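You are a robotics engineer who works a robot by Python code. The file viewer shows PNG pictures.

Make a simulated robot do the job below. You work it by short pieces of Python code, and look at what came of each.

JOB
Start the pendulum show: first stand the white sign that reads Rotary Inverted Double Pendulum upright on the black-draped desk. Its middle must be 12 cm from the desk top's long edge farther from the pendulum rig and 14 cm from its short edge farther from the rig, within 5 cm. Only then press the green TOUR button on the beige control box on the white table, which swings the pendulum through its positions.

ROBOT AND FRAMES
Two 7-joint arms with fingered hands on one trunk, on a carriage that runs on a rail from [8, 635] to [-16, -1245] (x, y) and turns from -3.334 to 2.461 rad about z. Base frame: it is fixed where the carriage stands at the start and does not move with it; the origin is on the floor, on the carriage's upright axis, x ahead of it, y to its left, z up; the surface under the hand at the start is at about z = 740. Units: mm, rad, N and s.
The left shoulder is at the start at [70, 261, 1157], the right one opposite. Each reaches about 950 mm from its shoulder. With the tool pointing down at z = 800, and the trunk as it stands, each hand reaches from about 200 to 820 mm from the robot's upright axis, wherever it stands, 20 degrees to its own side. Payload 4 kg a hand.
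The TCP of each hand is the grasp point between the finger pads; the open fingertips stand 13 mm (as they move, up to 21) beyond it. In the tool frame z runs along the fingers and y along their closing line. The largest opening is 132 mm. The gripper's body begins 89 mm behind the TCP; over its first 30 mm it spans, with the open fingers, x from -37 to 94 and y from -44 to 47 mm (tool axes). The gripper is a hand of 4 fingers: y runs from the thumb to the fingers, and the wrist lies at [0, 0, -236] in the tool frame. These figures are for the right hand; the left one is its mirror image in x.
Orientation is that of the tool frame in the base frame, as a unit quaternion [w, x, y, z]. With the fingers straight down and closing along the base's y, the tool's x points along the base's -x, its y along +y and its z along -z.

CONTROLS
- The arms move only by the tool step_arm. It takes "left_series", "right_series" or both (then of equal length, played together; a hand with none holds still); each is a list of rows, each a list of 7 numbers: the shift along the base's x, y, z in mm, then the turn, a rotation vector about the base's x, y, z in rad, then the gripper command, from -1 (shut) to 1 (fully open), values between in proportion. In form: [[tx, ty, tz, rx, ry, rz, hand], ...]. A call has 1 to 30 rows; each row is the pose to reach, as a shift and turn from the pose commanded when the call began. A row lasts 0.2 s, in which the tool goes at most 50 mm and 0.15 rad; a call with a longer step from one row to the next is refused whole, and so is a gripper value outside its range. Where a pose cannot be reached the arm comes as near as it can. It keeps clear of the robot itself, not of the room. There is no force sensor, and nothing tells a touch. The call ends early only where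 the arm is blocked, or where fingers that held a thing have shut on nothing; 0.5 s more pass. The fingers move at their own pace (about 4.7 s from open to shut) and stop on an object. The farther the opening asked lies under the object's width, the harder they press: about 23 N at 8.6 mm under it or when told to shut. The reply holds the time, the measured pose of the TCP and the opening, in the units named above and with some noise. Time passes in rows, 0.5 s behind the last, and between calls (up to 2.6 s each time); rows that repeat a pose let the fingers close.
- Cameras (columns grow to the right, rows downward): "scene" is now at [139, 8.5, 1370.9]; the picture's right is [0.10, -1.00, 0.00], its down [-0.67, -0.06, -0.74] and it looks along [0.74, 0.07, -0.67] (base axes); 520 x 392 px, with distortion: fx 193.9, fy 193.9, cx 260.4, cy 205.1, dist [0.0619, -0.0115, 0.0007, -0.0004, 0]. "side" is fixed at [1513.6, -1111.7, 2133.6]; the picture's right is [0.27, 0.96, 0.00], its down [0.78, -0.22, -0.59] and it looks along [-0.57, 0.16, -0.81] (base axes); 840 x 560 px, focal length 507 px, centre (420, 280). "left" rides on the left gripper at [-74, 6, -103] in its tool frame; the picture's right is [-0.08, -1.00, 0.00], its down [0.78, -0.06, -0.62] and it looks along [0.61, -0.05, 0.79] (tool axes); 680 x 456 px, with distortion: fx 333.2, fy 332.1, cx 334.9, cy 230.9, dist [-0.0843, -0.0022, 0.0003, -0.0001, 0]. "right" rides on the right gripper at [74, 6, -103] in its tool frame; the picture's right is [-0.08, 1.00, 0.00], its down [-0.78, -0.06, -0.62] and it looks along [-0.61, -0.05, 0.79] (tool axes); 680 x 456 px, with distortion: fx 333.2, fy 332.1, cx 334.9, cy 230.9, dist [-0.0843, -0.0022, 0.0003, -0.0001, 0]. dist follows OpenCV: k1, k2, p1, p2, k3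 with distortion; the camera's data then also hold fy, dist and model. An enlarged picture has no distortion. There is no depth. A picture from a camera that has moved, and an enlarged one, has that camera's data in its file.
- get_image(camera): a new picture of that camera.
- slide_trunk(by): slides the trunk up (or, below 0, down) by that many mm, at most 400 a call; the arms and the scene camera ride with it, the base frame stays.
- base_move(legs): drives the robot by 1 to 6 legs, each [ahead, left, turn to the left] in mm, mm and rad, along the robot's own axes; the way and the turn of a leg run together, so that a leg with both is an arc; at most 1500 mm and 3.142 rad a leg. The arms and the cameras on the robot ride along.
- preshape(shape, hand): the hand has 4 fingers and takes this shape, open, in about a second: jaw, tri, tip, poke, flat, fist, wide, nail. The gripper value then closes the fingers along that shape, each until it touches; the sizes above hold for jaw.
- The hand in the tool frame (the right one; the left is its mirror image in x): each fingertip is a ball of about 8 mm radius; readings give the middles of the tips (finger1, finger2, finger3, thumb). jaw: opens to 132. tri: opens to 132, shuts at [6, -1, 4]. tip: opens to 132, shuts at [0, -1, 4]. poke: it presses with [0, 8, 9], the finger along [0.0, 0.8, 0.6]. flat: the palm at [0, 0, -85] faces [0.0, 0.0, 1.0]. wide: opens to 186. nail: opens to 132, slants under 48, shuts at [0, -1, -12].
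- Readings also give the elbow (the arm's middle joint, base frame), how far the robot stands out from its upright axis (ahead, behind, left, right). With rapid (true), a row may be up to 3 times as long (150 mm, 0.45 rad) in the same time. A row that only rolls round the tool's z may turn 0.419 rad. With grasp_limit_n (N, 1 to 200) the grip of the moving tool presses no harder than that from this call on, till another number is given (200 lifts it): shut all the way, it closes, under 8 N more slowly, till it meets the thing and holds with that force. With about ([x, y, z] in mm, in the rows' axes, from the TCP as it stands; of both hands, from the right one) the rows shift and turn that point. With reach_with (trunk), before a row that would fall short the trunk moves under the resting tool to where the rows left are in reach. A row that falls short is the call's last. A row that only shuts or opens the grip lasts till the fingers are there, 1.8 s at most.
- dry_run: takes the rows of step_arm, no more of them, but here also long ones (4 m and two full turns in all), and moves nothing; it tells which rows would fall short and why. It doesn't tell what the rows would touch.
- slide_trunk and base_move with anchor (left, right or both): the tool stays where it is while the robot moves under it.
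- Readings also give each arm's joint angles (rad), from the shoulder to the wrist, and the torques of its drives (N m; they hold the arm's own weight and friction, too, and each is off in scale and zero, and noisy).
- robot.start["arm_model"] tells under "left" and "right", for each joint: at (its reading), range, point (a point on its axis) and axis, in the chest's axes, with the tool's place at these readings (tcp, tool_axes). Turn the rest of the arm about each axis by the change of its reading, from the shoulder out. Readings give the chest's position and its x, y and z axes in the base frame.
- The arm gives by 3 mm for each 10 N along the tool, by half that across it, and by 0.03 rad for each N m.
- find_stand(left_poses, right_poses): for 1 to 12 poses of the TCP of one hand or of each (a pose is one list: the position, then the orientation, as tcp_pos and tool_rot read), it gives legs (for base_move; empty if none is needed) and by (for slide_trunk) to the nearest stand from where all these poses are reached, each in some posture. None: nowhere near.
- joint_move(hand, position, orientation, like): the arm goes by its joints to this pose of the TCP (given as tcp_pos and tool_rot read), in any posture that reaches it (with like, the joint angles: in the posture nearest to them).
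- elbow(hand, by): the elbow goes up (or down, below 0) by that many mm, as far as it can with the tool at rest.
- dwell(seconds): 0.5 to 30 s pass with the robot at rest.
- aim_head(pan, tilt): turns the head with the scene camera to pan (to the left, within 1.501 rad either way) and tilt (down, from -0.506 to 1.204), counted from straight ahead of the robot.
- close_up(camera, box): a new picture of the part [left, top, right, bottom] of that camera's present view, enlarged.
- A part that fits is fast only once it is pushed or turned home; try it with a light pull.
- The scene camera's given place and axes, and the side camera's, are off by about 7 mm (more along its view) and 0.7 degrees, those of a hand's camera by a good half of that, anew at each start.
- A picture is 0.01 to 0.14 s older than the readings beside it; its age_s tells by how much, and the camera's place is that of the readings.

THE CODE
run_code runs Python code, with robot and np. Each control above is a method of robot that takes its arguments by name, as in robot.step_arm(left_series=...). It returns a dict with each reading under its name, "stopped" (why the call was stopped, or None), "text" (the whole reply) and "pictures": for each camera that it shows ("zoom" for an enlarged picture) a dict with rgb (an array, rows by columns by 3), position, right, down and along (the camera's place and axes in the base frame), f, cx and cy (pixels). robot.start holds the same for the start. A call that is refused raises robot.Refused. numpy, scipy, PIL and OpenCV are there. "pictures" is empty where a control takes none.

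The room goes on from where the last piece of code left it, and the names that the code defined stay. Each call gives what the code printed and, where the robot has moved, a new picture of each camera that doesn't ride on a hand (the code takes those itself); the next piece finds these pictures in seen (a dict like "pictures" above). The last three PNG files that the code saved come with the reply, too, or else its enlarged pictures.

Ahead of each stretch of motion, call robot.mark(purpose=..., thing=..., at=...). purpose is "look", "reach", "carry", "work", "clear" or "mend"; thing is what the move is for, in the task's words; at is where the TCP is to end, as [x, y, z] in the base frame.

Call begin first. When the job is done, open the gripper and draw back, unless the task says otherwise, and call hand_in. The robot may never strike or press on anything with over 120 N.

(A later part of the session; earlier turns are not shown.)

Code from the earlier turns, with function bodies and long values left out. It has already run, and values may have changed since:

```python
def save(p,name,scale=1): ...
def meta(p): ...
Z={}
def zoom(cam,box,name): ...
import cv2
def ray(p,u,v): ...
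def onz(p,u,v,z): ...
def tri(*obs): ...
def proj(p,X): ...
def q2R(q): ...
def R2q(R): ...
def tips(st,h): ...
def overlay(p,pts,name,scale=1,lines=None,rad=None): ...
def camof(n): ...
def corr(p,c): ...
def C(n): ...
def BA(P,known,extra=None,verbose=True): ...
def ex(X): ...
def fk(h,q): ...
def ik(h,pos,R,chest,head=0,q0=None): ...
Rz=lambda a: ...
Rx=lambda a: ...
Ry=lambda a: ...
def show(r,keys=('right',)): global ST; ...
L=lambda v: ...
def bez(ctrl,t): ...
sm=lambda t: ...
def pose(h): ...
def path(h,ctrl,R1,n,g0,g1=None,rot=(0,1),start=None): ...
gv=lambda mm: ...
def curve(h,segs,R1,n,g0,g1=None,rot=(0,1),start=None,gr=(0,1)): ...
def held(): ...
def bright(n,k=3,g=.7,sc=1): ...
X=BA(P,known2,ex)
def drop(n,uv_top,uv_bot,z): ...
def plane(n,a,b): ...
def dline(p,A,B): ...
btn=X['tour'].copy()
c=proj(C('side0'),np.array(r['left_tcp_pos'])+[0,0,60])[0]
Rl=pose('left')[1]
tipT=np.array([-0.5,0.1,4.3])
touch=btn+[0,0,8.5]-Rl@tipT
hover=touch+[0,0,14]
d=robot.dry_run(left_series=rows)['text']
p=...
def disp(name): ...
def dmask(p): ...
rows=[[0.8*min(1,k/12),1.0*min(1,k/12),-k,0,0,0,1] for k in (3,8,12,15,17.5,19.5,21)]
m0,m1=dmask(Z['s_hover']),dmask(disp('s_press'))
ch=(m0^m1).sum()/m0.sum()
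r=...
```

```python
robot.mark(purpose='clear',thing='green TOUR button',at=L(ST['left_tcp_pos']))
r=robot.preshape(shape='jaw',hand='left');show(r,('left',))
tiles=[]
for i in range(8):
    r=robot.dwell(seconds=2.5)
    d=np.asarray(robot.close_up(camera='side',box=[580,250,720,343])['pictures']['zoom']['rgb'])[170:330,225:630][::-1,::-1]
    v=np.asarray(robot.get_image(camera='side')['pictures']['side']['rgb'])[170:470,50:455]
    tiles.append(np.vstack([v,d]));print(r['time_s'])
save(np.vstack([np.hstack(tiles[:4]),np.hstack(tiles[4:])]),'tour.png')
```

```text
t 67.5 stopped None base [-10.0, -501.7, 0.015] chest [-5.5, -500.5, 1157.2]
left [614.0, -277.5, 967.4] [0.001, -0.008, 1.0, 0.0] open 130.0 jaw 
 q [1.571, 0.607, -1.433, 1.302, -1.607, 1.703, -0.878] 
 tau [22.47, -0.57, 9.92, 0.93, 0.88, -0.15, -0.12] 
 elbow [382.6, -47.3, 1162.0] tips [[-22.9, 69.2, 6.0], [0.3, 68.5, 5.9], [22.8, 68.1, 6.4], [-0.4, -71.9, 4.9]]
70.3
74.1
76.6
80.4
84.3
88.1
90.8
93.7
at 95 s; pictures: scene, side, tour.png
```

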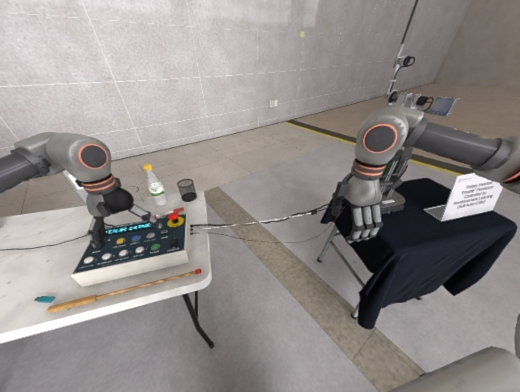

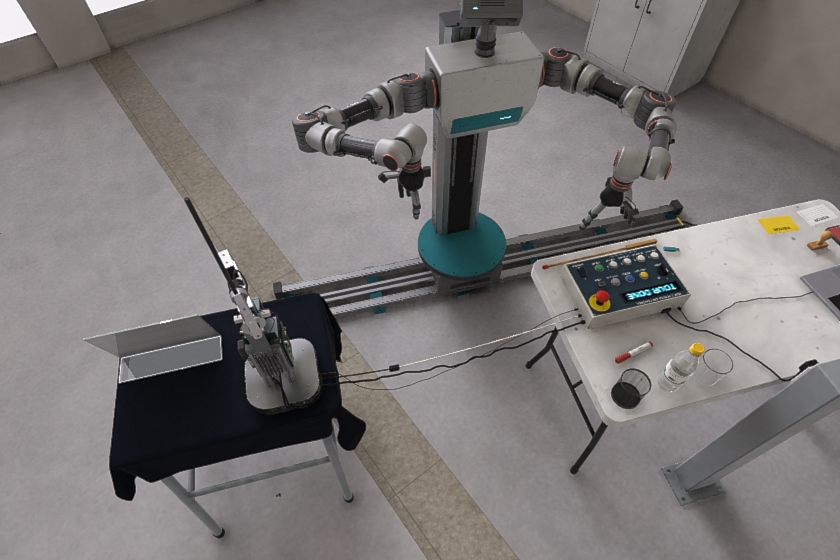

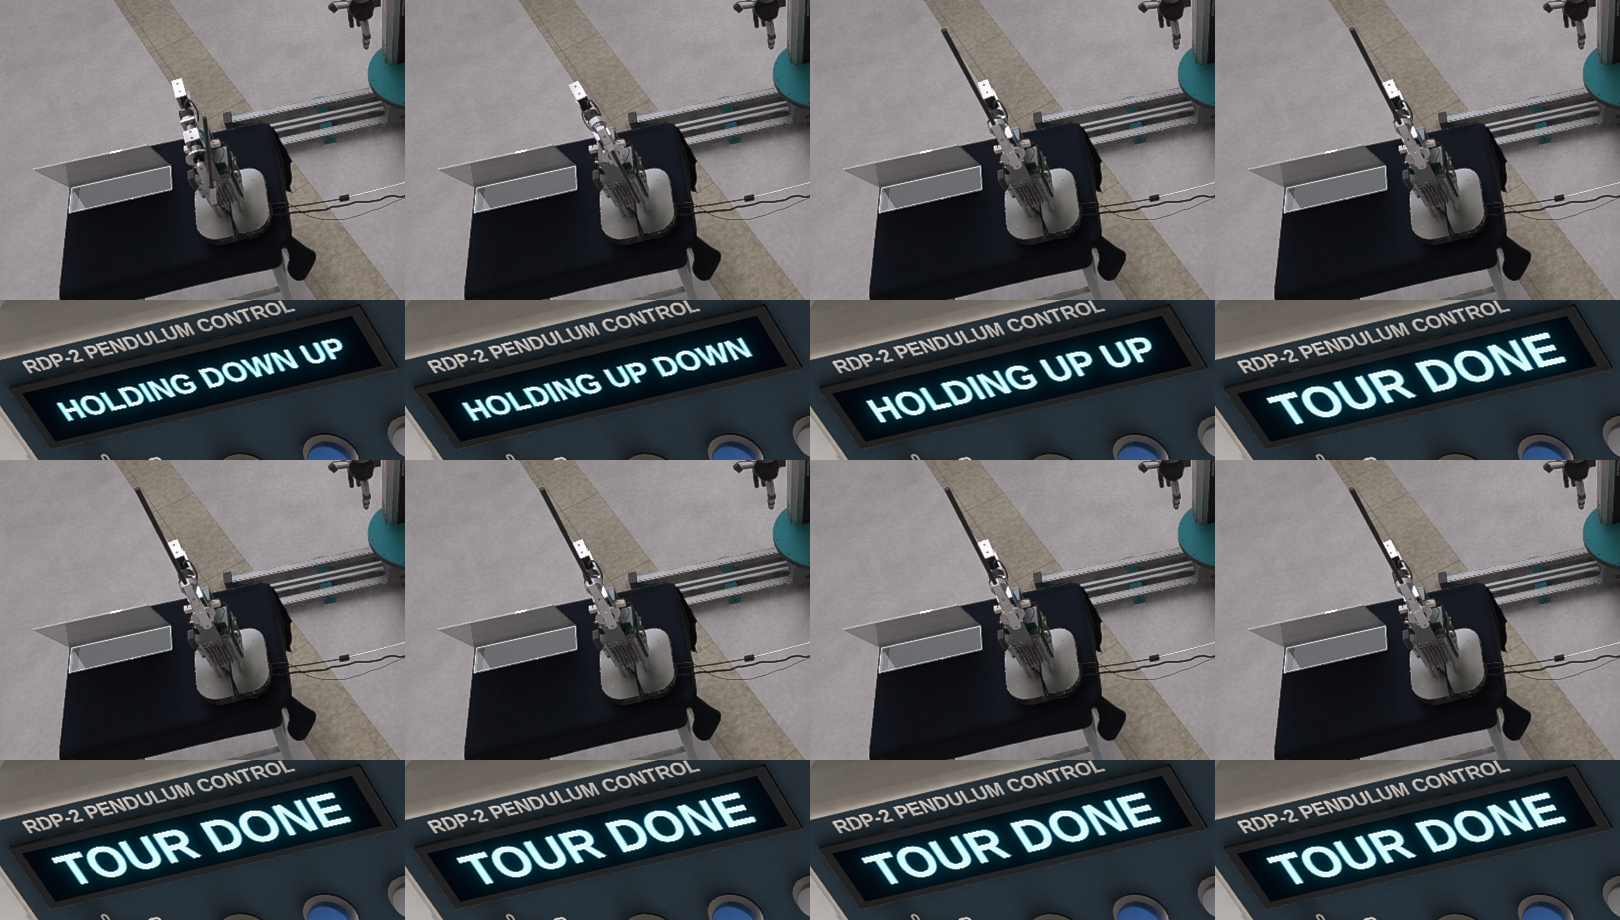

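Request:
hand_in()

```text
Handed in.
```

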